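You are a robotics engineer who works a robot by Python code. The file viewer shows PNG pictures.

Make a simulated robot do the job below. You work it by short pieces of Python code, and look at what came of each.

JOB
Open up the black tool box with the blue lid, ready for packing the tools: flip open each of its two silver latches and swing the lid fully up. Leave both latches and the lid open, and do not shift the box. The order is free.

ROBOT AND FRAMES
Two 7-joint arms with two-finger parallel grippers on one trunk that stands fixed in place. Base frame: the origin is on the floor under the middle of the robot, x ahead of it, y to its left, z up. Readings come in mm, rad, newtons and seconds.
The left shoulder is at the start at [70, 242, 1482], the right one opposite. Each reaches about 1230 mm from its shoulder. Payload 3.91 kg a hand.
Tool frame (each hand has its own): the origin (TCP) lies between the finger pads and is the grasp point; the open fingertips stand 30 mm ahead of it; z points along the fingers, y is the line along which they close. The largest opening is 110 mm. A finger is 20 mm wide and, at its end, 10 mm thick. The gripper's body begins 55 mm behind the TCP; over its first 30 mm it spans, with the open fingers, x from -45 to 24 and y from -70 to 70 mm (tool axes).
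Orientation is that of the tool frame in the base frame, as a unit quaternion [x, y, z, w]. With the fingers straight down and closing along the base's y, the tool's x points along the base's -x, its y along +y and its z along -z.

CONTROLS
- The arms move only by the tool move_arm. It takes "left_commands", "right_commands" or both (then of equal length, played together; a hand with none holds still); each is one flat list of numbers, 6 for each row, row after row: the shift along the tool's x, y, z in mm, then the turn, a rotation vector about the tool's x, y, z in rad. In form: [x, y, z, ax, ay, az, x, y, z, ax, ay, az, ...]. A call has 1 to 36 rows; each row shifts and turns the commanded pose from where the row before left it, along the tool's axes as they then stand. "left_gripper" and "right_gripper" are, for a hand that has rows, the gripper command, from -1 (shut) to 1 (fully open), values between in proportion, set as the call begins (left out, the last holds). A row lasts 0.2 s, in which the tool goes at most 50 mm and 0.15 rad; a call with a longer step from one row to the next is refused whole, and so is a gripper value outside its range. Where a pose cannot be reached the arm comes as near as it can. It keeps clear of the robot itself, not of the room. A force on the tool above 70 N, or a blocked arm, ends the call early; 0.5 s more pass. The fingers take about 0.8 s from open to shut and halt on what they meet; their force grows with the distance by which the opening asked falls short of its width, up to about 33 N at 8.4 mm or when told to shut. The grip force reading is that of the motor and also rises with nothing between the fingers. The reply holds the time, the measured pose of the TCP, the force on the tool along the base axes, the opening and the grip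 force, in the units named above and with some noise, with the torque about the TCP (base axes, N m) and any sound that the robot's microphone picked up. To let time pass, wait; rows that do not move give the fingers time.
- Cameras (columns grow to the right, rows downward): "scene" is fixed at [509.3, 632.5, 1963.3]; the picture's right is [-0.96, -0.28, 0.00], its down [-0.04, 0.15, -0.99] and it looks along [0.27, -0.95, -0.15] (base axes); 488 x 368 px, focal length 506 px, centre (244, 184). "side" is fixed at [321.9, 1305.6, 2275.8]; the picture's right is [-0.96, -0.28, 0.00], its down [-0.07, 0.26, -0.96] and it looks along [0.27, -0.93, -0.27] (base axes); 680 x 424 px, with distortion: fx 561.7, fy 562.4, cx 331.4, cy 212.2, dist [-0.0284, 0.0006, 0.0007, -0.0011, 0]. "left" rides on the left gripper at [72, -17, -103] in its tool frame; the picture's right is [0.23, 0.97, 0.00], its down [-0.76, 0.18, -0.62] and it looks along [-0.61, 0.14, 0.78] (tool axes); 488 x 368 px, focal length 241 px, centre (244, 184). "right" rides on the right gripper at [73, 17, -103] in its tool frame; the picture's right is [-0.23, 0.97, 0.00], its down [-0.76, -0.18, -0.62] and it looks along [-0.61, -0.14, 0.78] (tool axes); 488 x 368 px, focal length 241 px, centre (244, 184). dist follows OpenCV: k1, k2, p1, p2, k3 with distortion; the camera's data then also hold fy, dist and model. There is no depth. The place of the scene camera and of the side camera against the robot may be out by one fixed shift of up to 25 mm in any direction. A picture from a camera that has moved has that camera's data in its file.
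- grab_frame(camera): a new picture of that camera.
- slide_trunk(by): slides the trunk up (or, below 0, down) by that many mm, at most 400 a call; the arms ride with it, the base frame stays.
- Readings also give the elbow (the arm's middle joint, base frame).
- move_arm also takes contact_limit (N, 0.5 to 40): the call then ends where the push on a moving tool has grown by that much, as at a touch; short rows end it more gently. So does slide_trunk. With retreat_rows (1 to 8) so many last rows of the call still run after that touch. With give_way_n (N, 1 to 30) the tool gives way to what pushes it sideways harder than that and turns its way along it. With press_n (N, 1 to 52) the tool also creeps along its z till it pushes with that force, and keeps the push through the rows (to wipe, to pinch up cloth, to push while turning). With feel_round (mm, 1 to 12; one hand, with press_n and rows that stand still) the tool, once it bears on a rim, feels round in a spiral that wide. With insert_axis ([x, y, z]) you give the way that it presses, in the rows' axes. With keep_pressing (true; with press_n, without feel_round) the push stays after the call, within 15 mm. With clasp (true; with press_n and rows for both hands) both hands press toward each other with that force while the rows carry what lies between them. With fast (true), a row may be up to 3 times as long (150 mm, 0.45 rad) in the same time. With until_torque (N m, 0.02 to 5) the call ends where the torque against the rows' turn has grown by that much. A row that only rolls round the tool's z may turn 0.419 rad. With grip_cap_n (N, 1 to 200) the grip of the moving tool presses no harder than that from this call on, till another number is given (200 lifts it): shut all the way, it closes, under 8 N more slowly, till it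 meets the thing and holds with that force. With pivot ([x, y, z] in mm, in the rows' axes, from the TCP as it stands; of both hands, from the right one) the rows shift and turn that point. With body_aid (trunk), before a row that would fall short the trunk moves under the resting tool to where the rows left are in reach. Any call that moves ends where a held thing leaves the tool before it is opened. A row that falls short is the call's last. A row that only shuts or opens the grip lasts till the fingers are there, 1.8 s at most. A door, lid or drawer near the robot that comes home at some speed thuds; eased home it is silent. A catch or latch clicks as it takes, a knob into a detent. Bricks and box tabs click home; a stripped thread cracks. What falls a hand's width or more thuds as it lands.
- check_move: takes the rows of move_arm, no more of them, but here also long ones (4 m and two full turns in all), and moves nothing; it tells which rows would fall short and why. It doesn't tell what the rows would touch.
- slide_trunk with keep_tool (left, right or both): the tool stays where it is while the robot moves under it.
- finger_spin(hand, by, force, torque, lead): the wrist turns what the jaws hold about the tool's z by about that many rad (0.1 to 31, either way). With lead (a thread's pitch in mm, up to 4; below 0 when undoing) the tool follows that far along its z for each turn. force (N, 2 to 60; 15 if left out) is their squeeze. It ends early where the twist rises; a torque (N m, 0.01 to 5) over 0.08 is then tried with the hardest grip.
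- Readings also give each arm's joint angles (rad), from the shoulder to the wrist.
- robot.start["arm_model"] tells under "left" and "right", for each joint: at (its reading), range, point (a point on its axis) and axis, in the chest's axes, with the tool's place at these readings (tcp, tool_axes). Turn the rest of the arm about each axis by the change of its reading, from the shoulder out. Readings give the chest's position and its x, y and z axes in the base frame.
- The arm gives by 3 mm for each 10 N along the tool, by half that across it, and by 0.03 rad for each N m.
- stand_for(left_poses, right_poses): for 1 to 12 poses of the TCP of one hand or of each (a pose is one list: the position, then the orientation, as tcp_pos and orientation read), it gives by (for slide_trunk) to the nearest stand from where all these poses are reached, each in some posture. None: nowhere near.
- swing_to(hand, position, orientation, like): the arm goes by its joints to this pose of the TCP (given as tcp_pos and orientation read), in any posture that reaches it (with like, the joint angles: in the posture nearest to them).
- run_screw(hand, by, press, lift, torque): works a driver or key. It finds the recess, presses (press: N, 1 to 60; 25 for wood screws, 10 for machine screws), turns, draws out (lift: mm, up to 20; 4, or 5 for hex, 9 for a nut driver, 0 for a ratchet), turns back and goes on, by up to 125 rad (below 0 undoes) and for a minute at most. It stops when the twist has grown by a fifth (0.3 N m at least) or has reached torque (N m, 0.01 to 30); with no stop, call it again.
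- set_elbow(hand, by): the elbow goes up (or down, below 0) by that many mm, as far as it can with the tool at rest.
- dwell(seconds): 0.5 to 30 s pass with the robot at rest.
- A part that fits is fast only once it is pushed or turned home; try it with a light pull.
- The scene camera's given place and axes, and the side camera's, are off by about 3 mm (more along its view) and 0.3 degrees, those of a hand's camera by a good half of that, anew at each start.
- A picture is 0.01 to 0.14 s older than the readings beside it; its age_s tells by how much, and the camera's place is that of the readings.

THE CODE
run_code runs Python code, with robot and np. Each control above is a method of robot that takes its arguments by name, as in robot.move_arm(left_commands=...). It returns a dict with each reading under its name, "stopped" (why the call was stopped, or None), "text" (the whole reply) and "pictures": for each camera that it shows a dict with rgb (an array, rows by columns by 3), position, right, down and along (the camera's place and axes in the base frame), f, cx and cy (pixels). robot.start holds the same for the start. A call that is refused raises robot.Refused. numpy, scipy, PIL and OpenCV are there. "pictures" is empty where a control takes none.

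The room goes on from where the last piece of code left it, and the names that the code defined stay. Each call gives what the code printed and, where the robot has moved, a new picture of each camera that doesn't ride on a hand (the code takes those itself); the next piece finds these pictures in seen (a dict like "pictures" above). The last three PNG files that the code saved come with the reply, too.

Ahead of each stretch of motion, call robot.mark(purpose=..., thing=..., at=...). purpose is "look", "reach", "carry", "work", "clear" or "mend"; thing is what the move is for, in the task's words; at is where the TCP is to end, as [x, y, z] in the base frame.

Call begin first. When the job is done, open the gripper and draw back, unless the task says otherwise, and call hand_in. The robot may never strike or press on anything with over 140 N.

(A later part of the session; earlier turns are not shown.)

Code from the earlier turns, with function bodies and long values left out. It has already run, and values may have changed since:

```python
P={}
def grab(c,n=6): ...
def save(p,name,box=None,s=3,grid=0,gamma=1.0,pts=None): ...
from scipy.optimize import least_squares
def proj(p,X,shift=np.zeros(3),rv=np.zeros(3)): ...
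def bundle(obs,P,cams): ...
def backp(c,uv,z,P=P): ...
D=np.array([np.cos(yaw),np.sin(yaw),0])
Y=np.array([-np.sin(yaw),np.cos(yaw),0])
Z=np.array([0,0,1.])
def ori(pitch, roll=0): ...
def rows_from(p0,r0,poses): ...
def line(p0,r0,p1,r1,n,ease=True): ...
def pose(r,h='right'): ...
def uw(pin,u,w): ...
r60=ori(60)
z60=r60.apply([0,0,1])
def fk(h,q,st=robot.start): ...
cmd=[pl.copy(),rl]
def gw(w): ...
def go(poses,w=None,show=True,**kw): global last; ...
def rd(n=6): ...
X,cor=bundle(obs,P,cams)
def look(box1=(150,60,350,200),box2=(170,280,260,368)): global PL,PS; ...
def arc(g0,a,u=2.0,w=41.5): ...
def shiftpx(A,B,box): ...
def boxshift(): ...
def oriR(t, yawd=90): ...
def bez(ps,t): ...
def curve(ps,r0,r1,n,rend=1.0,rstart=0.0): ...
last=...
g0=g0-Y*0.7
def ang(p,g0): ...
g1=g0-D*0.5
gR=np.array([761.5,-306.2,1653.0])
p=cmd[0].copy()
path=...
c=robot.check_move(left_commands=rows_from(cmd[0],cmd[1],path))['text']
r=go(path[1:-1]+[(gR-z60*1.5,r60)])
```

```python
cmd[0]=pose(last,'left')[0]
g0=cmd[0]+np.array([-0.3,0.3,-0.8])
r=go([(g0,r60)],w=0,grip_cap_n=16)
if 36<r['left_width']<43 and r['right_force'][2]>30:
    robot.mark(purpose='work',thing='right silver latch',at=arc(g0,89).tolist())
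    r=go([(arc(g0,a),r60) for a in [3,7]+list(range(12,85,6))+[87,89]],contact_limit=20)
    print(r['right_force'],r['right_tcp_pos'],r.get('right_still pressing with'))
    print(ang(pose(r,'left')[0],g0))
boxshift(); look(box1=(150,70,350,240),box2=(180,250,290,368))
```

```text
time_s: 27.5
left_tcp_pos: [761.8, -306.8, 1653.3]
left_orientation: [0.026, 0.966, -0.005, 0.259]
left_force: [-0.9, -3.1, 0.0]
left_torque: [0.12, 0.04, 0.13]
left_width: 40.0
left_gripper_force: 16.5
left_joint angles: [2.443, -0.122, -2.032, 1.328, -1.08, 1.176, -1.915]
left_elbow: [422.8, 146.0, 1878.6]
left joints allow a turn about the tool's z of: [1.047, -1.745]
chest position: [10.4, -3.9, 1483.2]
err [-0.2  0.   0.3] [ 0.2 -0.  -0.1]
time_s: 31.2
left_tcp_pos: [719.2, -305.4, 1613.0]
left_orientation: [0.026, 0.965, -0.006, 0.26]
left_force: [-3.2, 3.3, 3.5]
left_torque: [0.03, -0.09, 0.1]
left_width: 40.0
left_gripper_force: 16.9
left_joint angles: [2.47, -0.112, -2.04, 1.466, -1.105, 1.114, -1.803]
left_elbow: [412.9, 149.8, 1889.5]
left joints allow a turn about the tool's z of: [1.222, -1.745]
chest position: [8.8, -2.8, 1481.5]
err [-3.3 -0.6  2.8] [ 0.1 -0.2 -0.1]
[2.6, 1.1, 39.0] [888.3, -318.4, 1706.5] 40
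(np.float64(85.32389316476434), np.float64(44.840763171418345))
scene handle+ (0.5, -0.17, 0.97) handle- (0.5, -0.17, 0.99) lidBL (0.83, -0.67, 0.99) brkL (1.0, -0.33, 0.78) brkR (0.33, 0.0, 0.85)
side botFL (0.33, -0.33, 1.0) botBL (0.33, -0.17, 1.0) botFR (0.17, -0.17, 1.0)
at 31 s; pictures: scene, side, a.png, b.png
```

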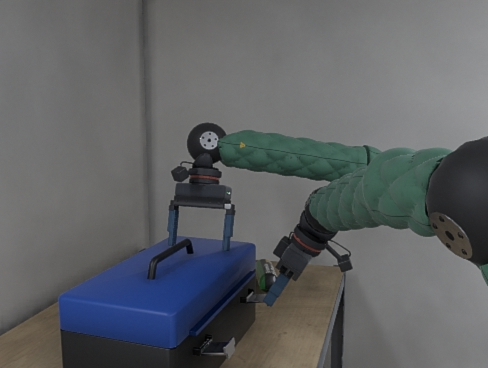

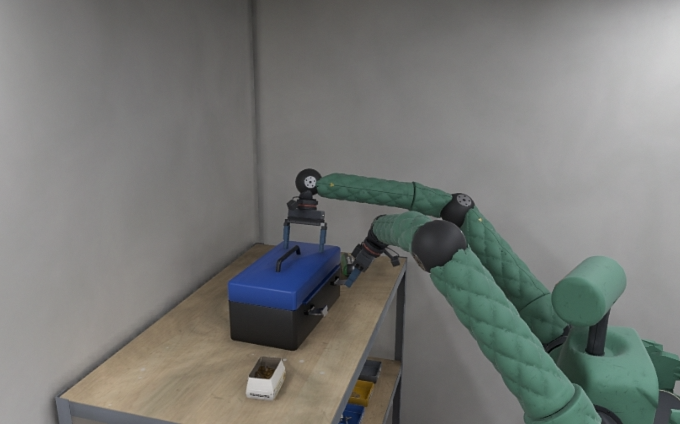

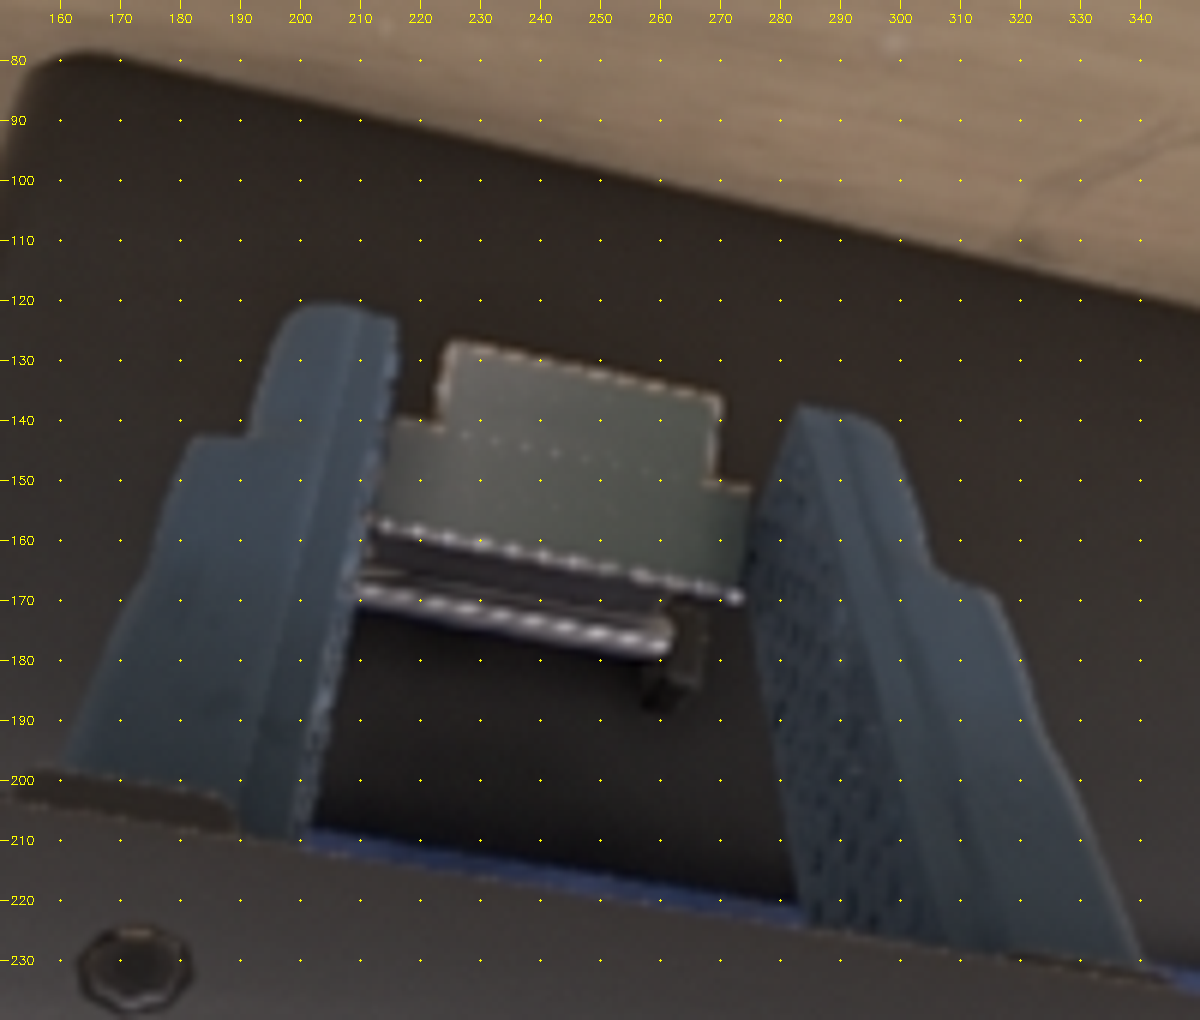

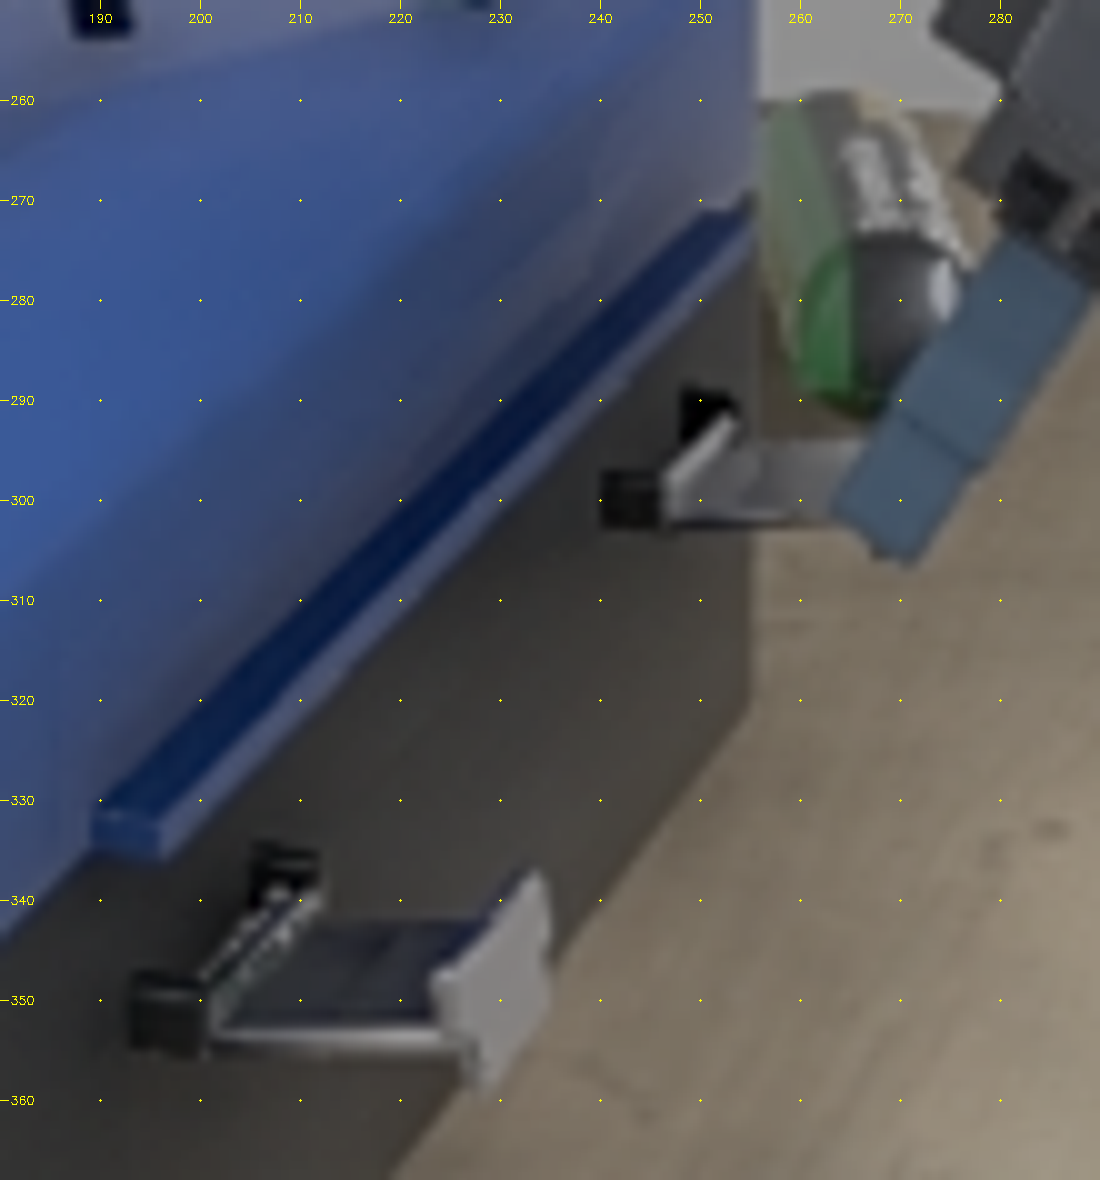

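```python
F0=np.array([796.0,-194.6,0])      # middle of the box's front face
def sz(s,z,y=26): return F0+D*s+Y*y+Z*z
rH=ori(0,-90)
p=pose(last,'left')[0]
robot.mark(purpose='clear',thing='right silver latch',at=p.tolist())
r=go([(cmd[0],r60)],w=58,show=False); print(r['left_width'],r['left_force'],r['left_tcp_pos'],cmd[0],r['stopped'])
cmd[0]=p=pose(r,'left')[0]
WL=30
under=sz(-3-30,1619.5-3+WL/2); preU=under-D*24
pathL=curve([p,p+np.array([-50,2,30]),np.array([665,-250,1645]),preU-D*75+Z*5,preU],r60,rH,17,0.97,0.06)
pr,rr=pose(last,'right')
endR=np.array([720,-560,1770.])
pathR=curve([pr,pr+Z*90,pr+np.array([-40,-130,85]),endR],rr,rr,17)
rowsR=rows_from(pr,rr,pathR); rowsL=rows_from(cmd[0],cmd[1],pathL)
print(np.linalg.norm(np.reshape(rowsL,(-1,2,3)),axis=2).max(0).round(3).tolist())
for q,o in pathL:
    tips=np.array([q+o.apply([a,b,30]) for a in(10,-10) for b in (-29,29,-39,39)])
    print(q,'s max',((tips-F0)@D).max().round(0),'z min',tips[:,2].min().round(0),'y',tips[:,1].min().round(0),tips[:,1].max().round(0))
print(robot.check_move(left_commands=rowsL,right_commands=rowsR)['text'])
```

```text
57.9 [-0.5, 0.5, -0.7] [719.0, -305.3, 1612.5] [ 722.5 -304.8 1610.2] None
[15.861, 0.135]
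[ 713.8 -304.9 1615.6] s max -53.0 z min 1585.0 y -345.0 -266.0
[ 706.7 -303.4 1619.9] s max -58.0 z min 1587.0 y -344.0 -266.0
[ 698.3 -299.8 1624.9] s max -64.0 z min 1589.0 y -343.0 -263.0
[ 689.7 -293.  1629.9] s max -70.0 z min 1592.0 y -337.0 -258.0
[ 682.5 -282.6 1634.2] s max -76.0 z min 1593.0 y -328.0 -249.0
[ 677.4 -269.4 1637.1] s max -79.0 z min 1594.0 y -315.0 -237.0
[ 674.7 -254.5 1638.7] s max -81.0 z min 1594.0 y -299.0 -224.0
[ 674.2 -238.8 1639.4] s max -81.0 z min 1593.0 y -282.0 -211.0
[ 676.  -223.  1639.3] s max -80.0 z min 1592.0 y -264.0 -198.0
[ 679.9 -207.8 1638.6] s max -76.0 z min 1591.0 y -246.0 -185.0
[ 686.2 -194.  1637.4] s max -71.0 z min 1590.0 y -229.0 -174.0
[ 694.8 -182.4 1636.1] s max -64.0 z min 1590.0 y -213.0 -165.0
[ 705.1 -173.9 1634.7] s max -56.0 z min 1590.0 y -200.0 -159.0
[ 715.9 -168.8 1633.5] s max -47.0 z min 1590.0 y -191.0 -156.0
[ 725.9 -166.4 1632.6] s max -39.0 z min 1591.0 y -184.0 -155.0
[ 734.3 -165.6 1631.9] s max -32.0 z min 1592.0 y -179.0 -156.0
[ 740.4 -165.7 1631.5] s max -27.0 z min 1592.0 y -177.0 -157.0
every row is in reach
at 33 s; pictures: scene, side
```

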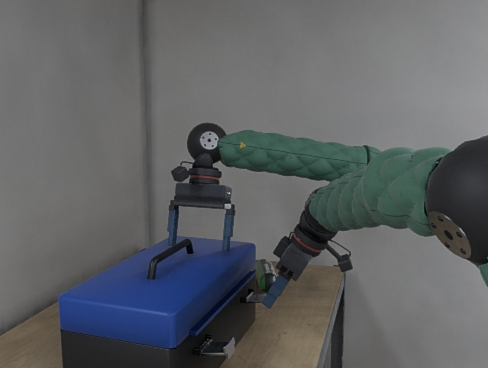

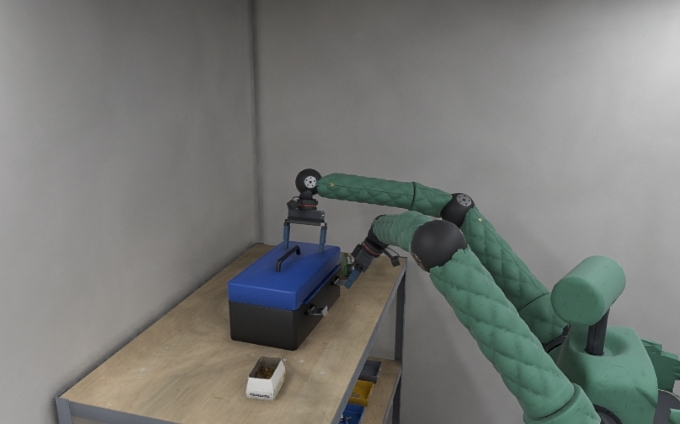

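```python
pathL=curve([p,p+np.array([-70,0,40]),np.array([662,-262,1648]),preU-D*70+Z*5,preU],r60,rH,17,0.98,0.08)
rowsL=rows_from(cmd[0],cmd[1],pathL)
print(np.linalg.norm(np.reshape(rowsL,(-1,2,3)),axis=2).max(0).round(3).tolist())
c=robot.check_move(left_commands=rowsL,right_commands=rowsR)['text']; print(c)
if 'every row' in c:
    robot.mark(purpose='reach',thing='blue lid',at=under.tolist())
    r=go(pathL,right_commands=rowsR)
    print(r['right_tcp_pos'],r['right_force'])
boxshift(); PL=grab('left',3); PS=grab('scene',4)
save(PL,'a.png',None,3,20,0.8); save(PS,'b.png',(170,250,310,368),9,10,0.7)
```

```text
[16.69, 0.137]
every row is in reach
time_s: 37.8
left_tcp_pos: [742.5, -166.8, 1630.3]
left_orientation: [0.487, -0.513, 0.514, -0.486]
left_force: [0.4, -0.1, -0.5]
left_torque: [-0.04, 0.01, 0.01]
left_width: 57.9
left_gripper_force: 0.0
left_joint angles: [2.414, 0.131, -2.08, 1.99, -2.517, 1.395, 0.562]
left_elbow: [443.3, 280.8, 1875.1]
left joints allow a turn about the tool's z of: [1.92, -2.967]
chest position: [12.5, -7.3, 1482.0]
err [ 2.1 -1.1 -1.2] [-0.1  0.  -0.2]
[721.2, -559.8, 1753.6] [0.4, 0.5, -0.9]
scene handle+ (0.5, -0.5, 0.98) handle- (0.33, -0.33, 0.99) lidBL (0.83, -0.83, 0.99) brkL (0.67, -0.83, 0.76) brkR (0.33, -0.17, 0.84)
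side botFL (0.5, -0.5, 0.99) botBL (0.33, -0.33, 1.0) botFR (-0.17, 0.0, 0.79)
at 38 s; pictures: scene, side, a.png, b.png
```

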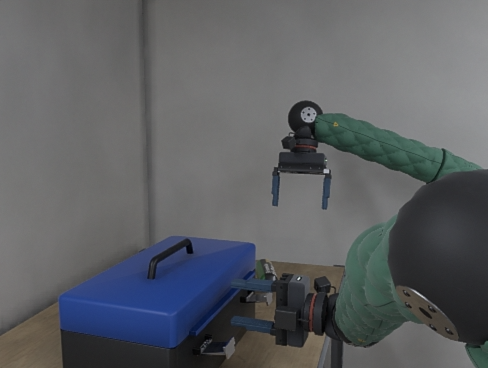

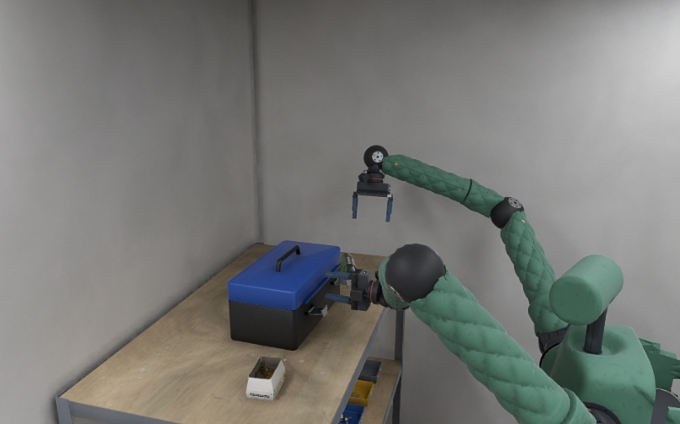

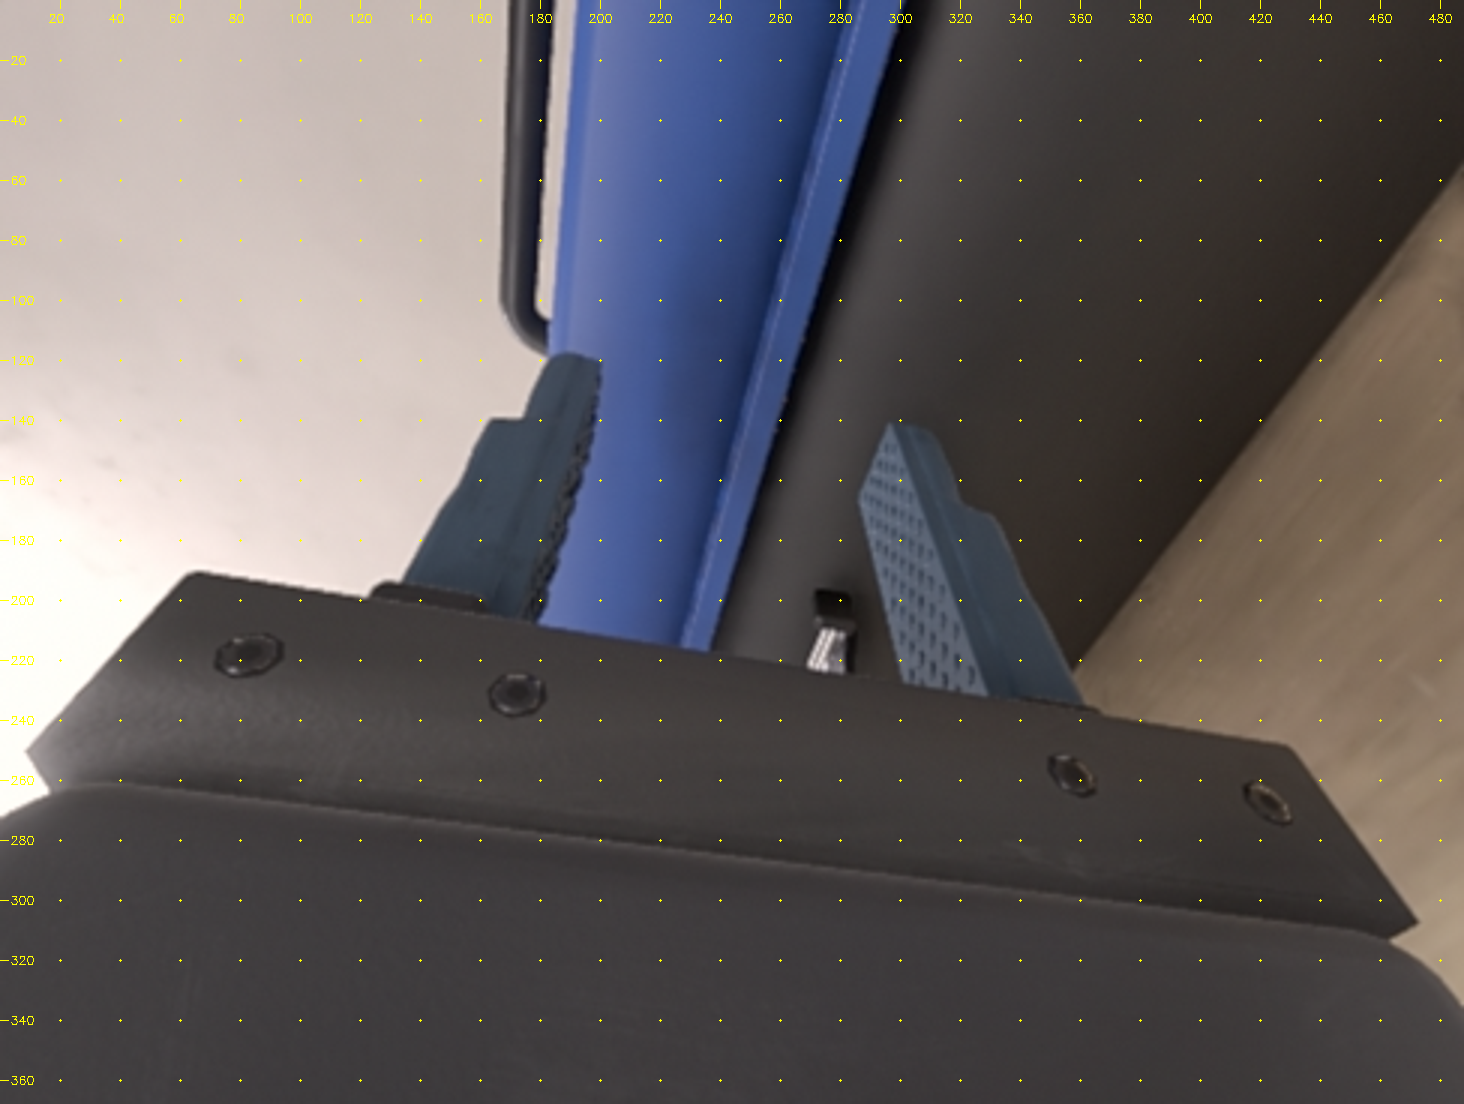

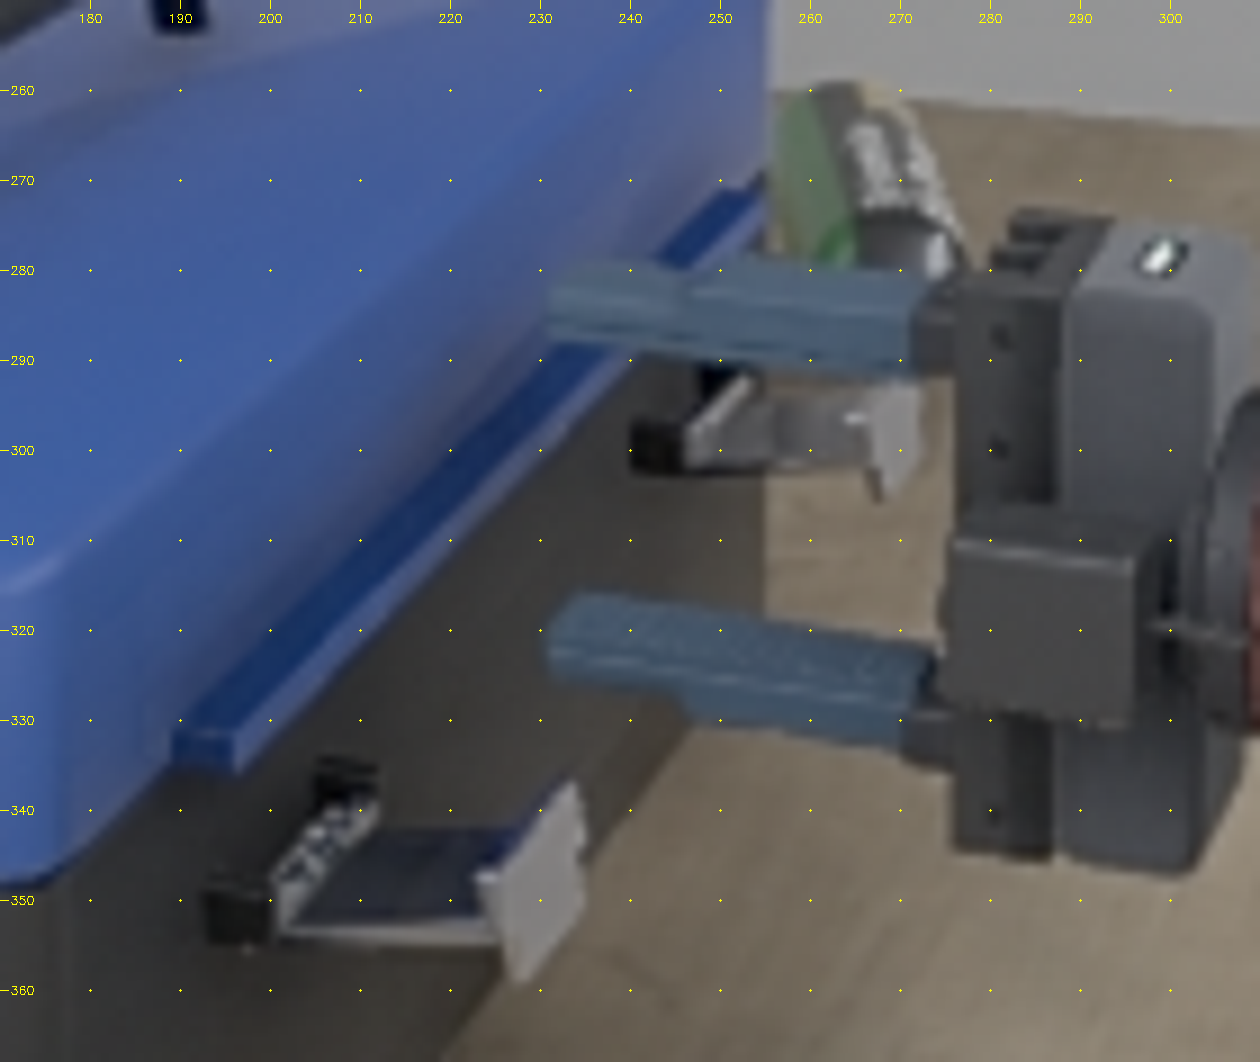

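```python
def onY(c,uv,y,PP=None):
    PP=PP or P[c]
    s=least_squares(lambda v:proj(PP,sz(v[0],v[1],y),*cor(c))[0]-uv,[0,1620]); return s.x
yl=(X['lip+top']-F0)@Y-1.0; print(yl)
for n,uv in dict(inner_top=(189.2,331.0),outer_top=(195.8,332.2),outer_bot=(195.8,336.3),inner_bot=(189.2,335.3)).items(): print(n,onY('scene',uv,yl))
for n in ['lidFL_seam','lidBL_seam','lidBL_top','lidFR_seam','handle+','handle-','L_pin+']:
    d=X[n]-F0; print(n,round(d@D,1),round(d@Y,1),round(d[2],1))
P['left2']=PL
pts=[sz(s,z,y) for s,z in ((-13.5,1626),(-13.5,1619.5),(0,1626)) for y in range(-50,80,15)]
tp,tr=pose(last,'left')
pts+=[tp+tr.apply([a,b,30]) for a in(10,-10) for b in (-29,29)]
save(PL,'a.png',(170,0,340,230),5,10,0.8,pts=proj(PL,pts,*cor('left2')))
save(PS,'b.png',(170,250,310,368),9,10,0.7,pts=proj(PS,pts,*cor('scene')))
```

```text
148.15694022997394
inner_top [  -2.4 1627.9]
outer_top [ -13.5 1627.7]
outer_bot [ -13.4 1621. ]
inner_bot [  -2.2 1620.9]
lidFL_seam 0.8 198.0 1619.3
lidBL_seam 206.1 193.2 1617.8
lidBL_top 203.0 197.0 1676.7
lidFR_seam 1.7 -199.3 1617.3
handle+ 109.6 66.0 1671.4
handle- 103.4 -79.9 1677.4
L_pin+ -15.4 137.0 1589.7
at 38 s; pictures: a.png, b.png
```

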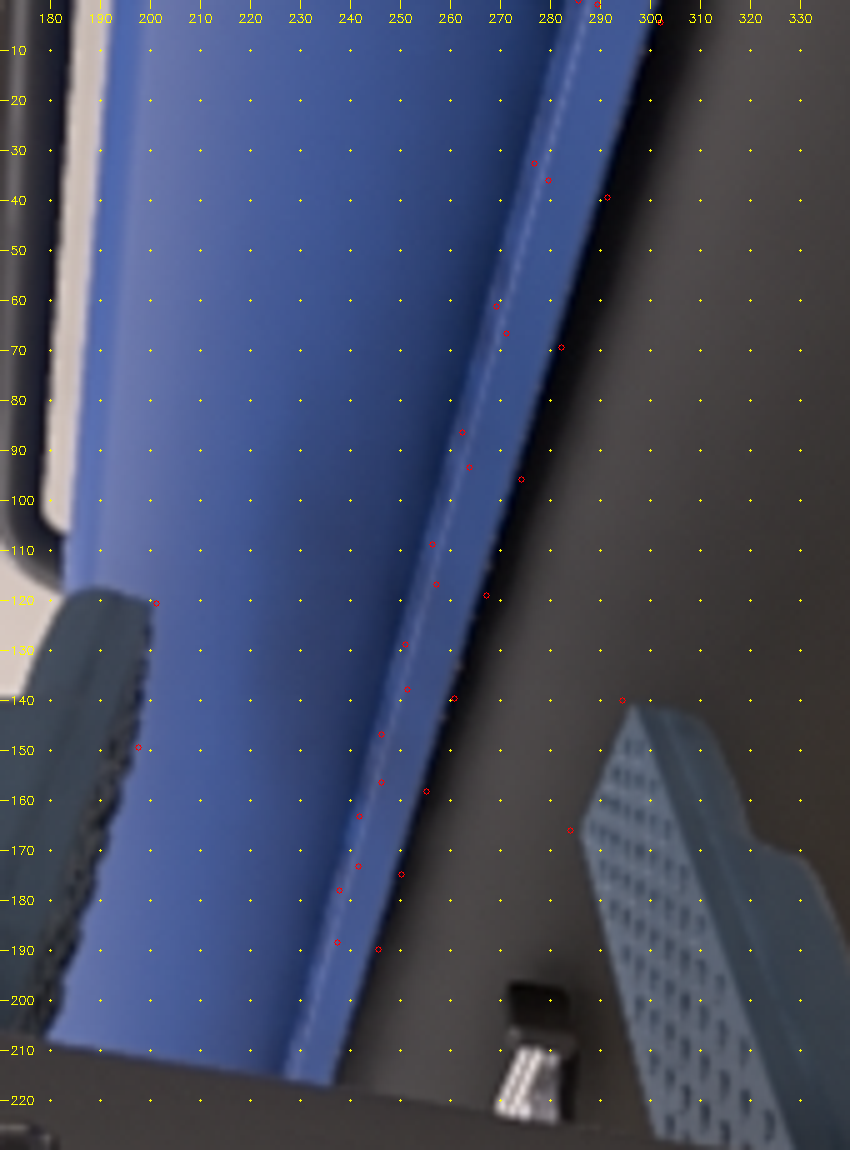

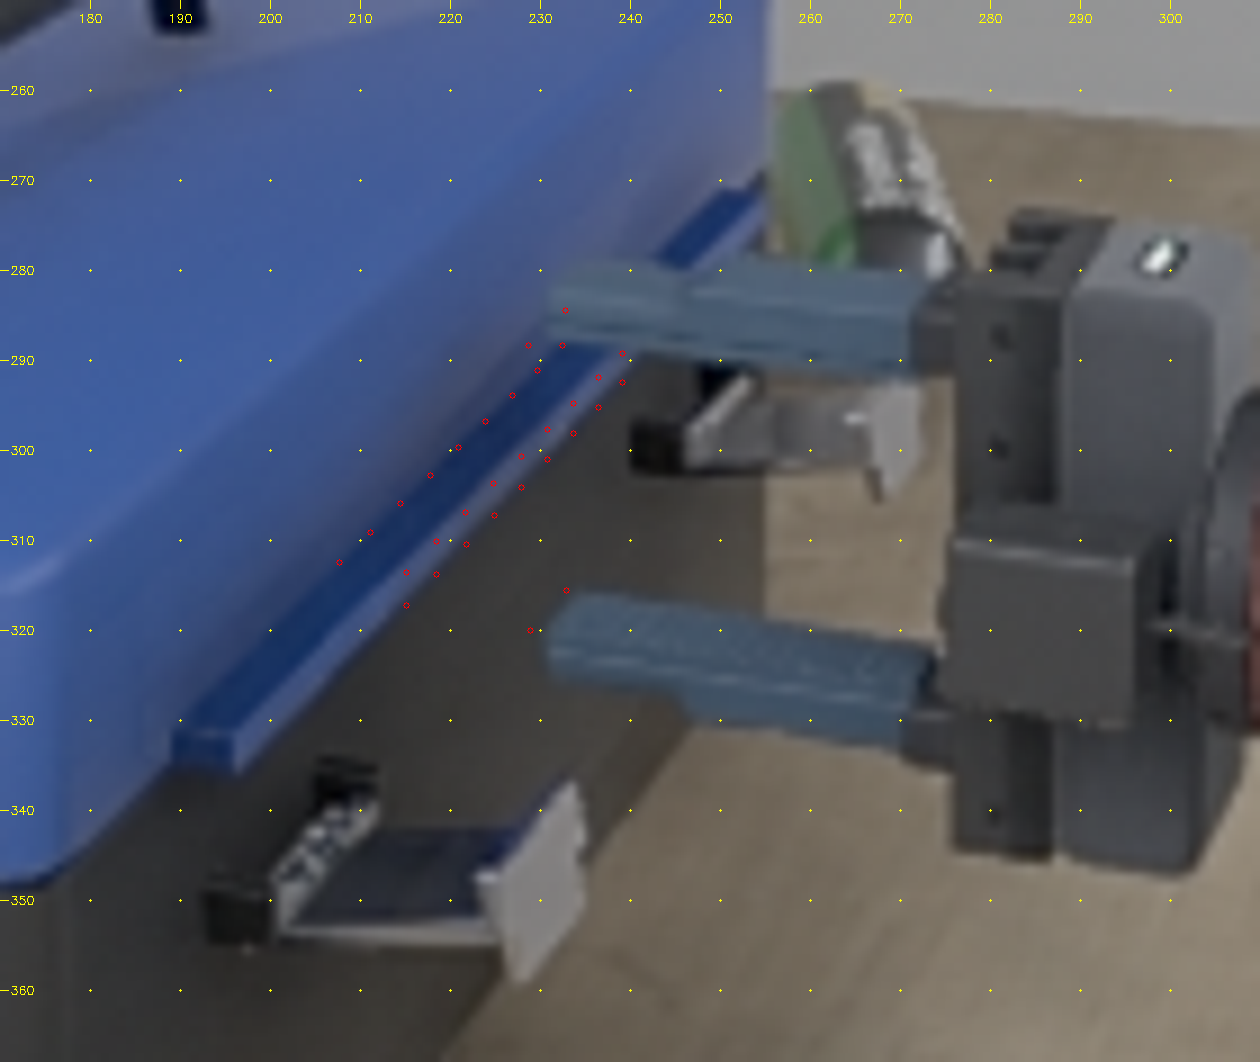

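```python
WL=34; H=np.array([205,1620.5]); RC=202.5
def lidpose(th):
    a=np.radians(th); C=H+RC*np.array([-np.cos(a),np.sin(a)])
    ins=min(14,(WL*0.9*np.sin(a)-6.5)/np.cos(a))
    return sz(C[0]+ins-30,C[1]+WL/2),rH
cmd[0]=pose(last,'left')[0]
u0=lidpose(0)[0]
robot.mark(purpose='reach',thing='blue lid',at=(u0-Z*4).tolist())
r=go([(u0-D*11-Z*6,rH),(u0-D*3-Z*5,rH),(u0-Z*4,rH)],w=WL)
if not r['stopped'] and np.linalg.norm(r['left_force'])<2.5:
    robot.mark(purpose='work',thing='blue lid',at=lidpose(55)[0].tolist())
    r=go([lidpose(t) for t in (0,1.3,2.6,4,5.3)],contact_limit=7)
boxshift(); PL=grab('left',3); PS=grab('scene',4)
save(PL,'a.png',None,3,20,0.8); save(PS,'b.png',(150,230,310,368),8,10,0.7)
```

```text
time_s: 38.9
left_tcp_pos: [762.1, -165.0, 1634.1]
left_orientation: [0.488, -0.512, 0.513, -0.485]
left_force: [0.5, 0.3, -0.8]
left_torque: [0.0, 0.01, -0.02]
left_width: 37.7
left_gripper_force: 0.0
left_joint angles: [2.407, 0.131, -2.094, 1.951, -2.524, 1.361, 0.555]
left_elbow: [445.8, 283.5, 1871.3]
left joints allow a turn about the tool's z of: [1.92, -2.967]
chest position: [12.8, -6.8, 1482.3]
err [-1.3  1.9  0.6] [-0.2  0.1 -0.1]
time_s: 40.2
left_tcp_pos: [765.1, -167.0, 1656.3]
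left_orientation: [-0.488, 0.514, -0.511, 0.485]
left_force: [-1.9, -1.2, -3.2]
left_torque: [0.02, 0.09, 0.0]
left_width: 33.9
left_gripper_force: 1.4
left_joint angles: [2.421, 0.141, -2.079, 1.93, -2.499, 1.335, 0.517]
left_elbow: [442.5, 287.4, 1876.8]
left joints allow a turn about the tool's z of: [1.92, -2.967]
chest position: [12.3, -7.0, 1482.3]
err [-1.9  0.1  0.1] [ 0.   0.3 -0.1]
scene handle+ (-2.83, -5.83, 0.96) handle- (-2.67, -5.0, 0.96) lidBL (0.67, -2.0, 0.96) brkL (0.5, -0.83, 0.7) brkR (-0.33, -5.83, 0.72)
side botFL (0.5, -0.5, 0.99) botBL (0.33, -0.33, 1.0) botFR (-2.0, 3.5, 0.88)
at 40 s; pictures: scene, side, a.png, b.png
```

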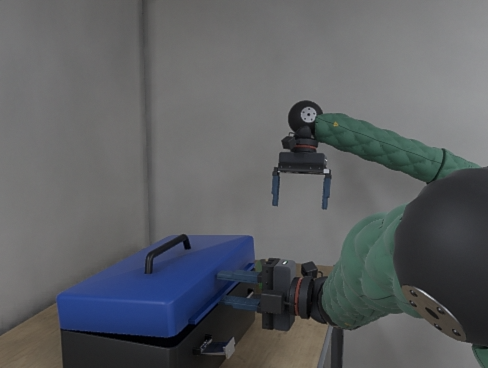

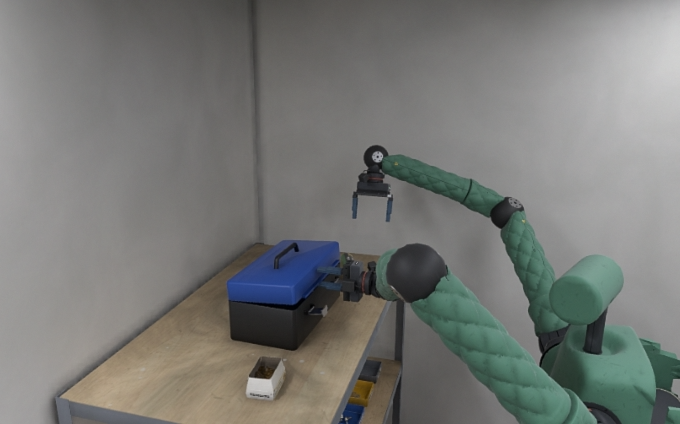

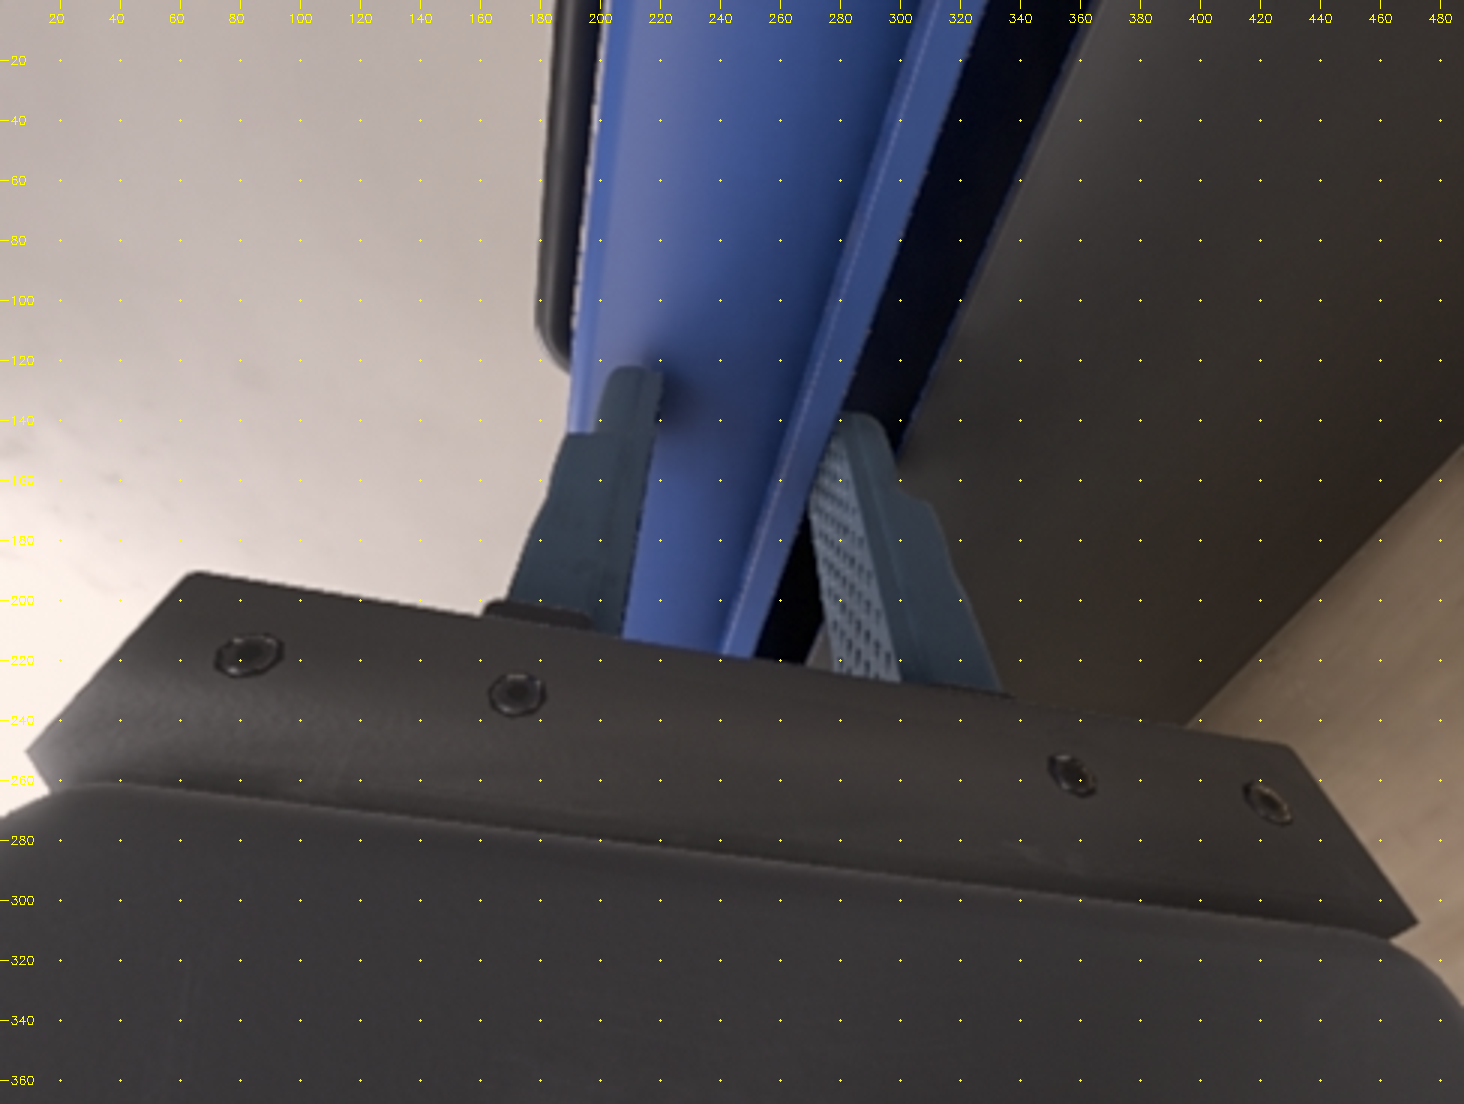

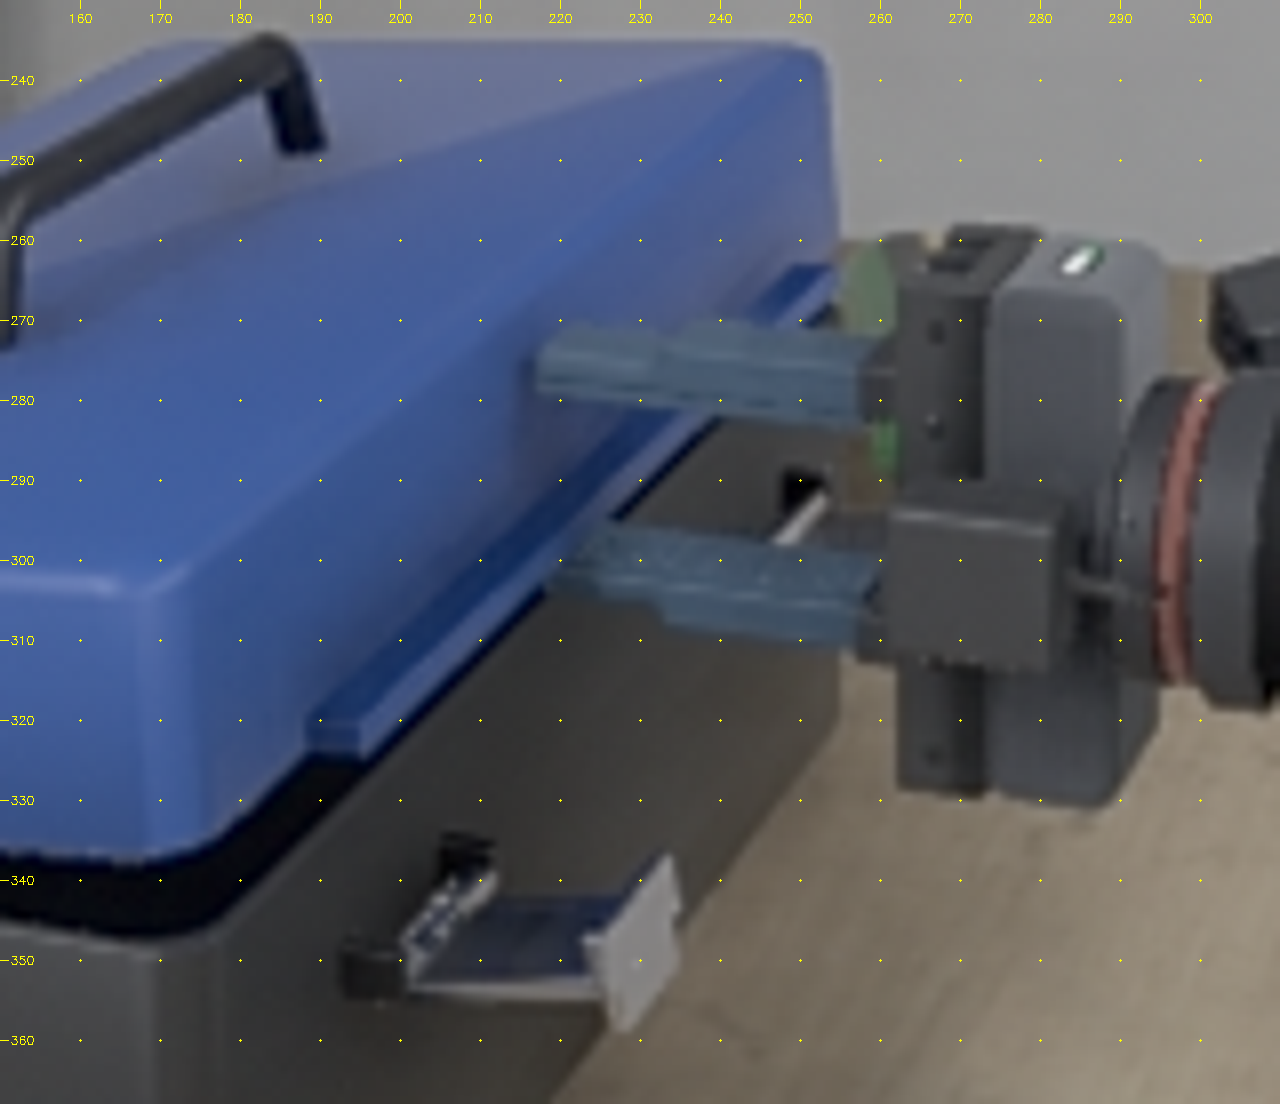

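```python
ths=[7,9.5,12.5,16,19.5,23,26.5,30,33.5,37,40.5,44,47,49,50]
path=[lidpose(t) for t in ths]
c=robot.check_move(left_commands=rows_from(cmd[0],cmd[1],path))['text']; print(c)
robot.mark(purpose='work',thing='blue lid',at=path[-1][0].tolist())
if 'every row' in c: r=go(path)
boxshift(); PL=grab('left',3); PS=grab('scene',4); PD=grab('side',4)
save(PL,'a.png',None,3,20,0.7); save(PS,'b.png',(20,150,260,368),6,10,0.6); save(PD,'c.png',(205,200,365,360),8,10,0.6)
```

```text
every row is in reach
time_s: 43.6
left_tcp_pos: [854.0, -172.0, 1791.8]
left_orientation: [-0.488, 0.515, -0.512, 0.485]
left_force: [0.6, -1.2, -1.9]
left_torque: [-0.01, 0.01, -0.04]
left_width: 33.9
left_gripper_force: 1.3
left_joint angles: [2.461, 0.141, -2.056, 1.627, -2.377, 1.103, 0.278]
left_elbow: [420.1, 285.8, 1890.3]
left joints allow a turn about the tool's z of: [3.665, -3.316]
chest position: [12.6, -7.8, 1481.1]
err [-2.1 -0.4 -0.8] [ 0.   0.3 -0.2]
scene handle+ (8.0, 6.83, 0.37) handle- (0.33, -6.5, 0.12) lidBL (-1.17, 8.0, 0.77) brkL (-2.33, -1.0, 0.78) brkR (-1.67, -0.17, 0.85)
side botFL (-1.67, -0.67, 1.0) botBL (-1.17, -0.67, 1.0) botFR (-1.0, -0.33, 1.0)
at 44 s; pictures: scene, side, a.png, b.png, c.png
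```

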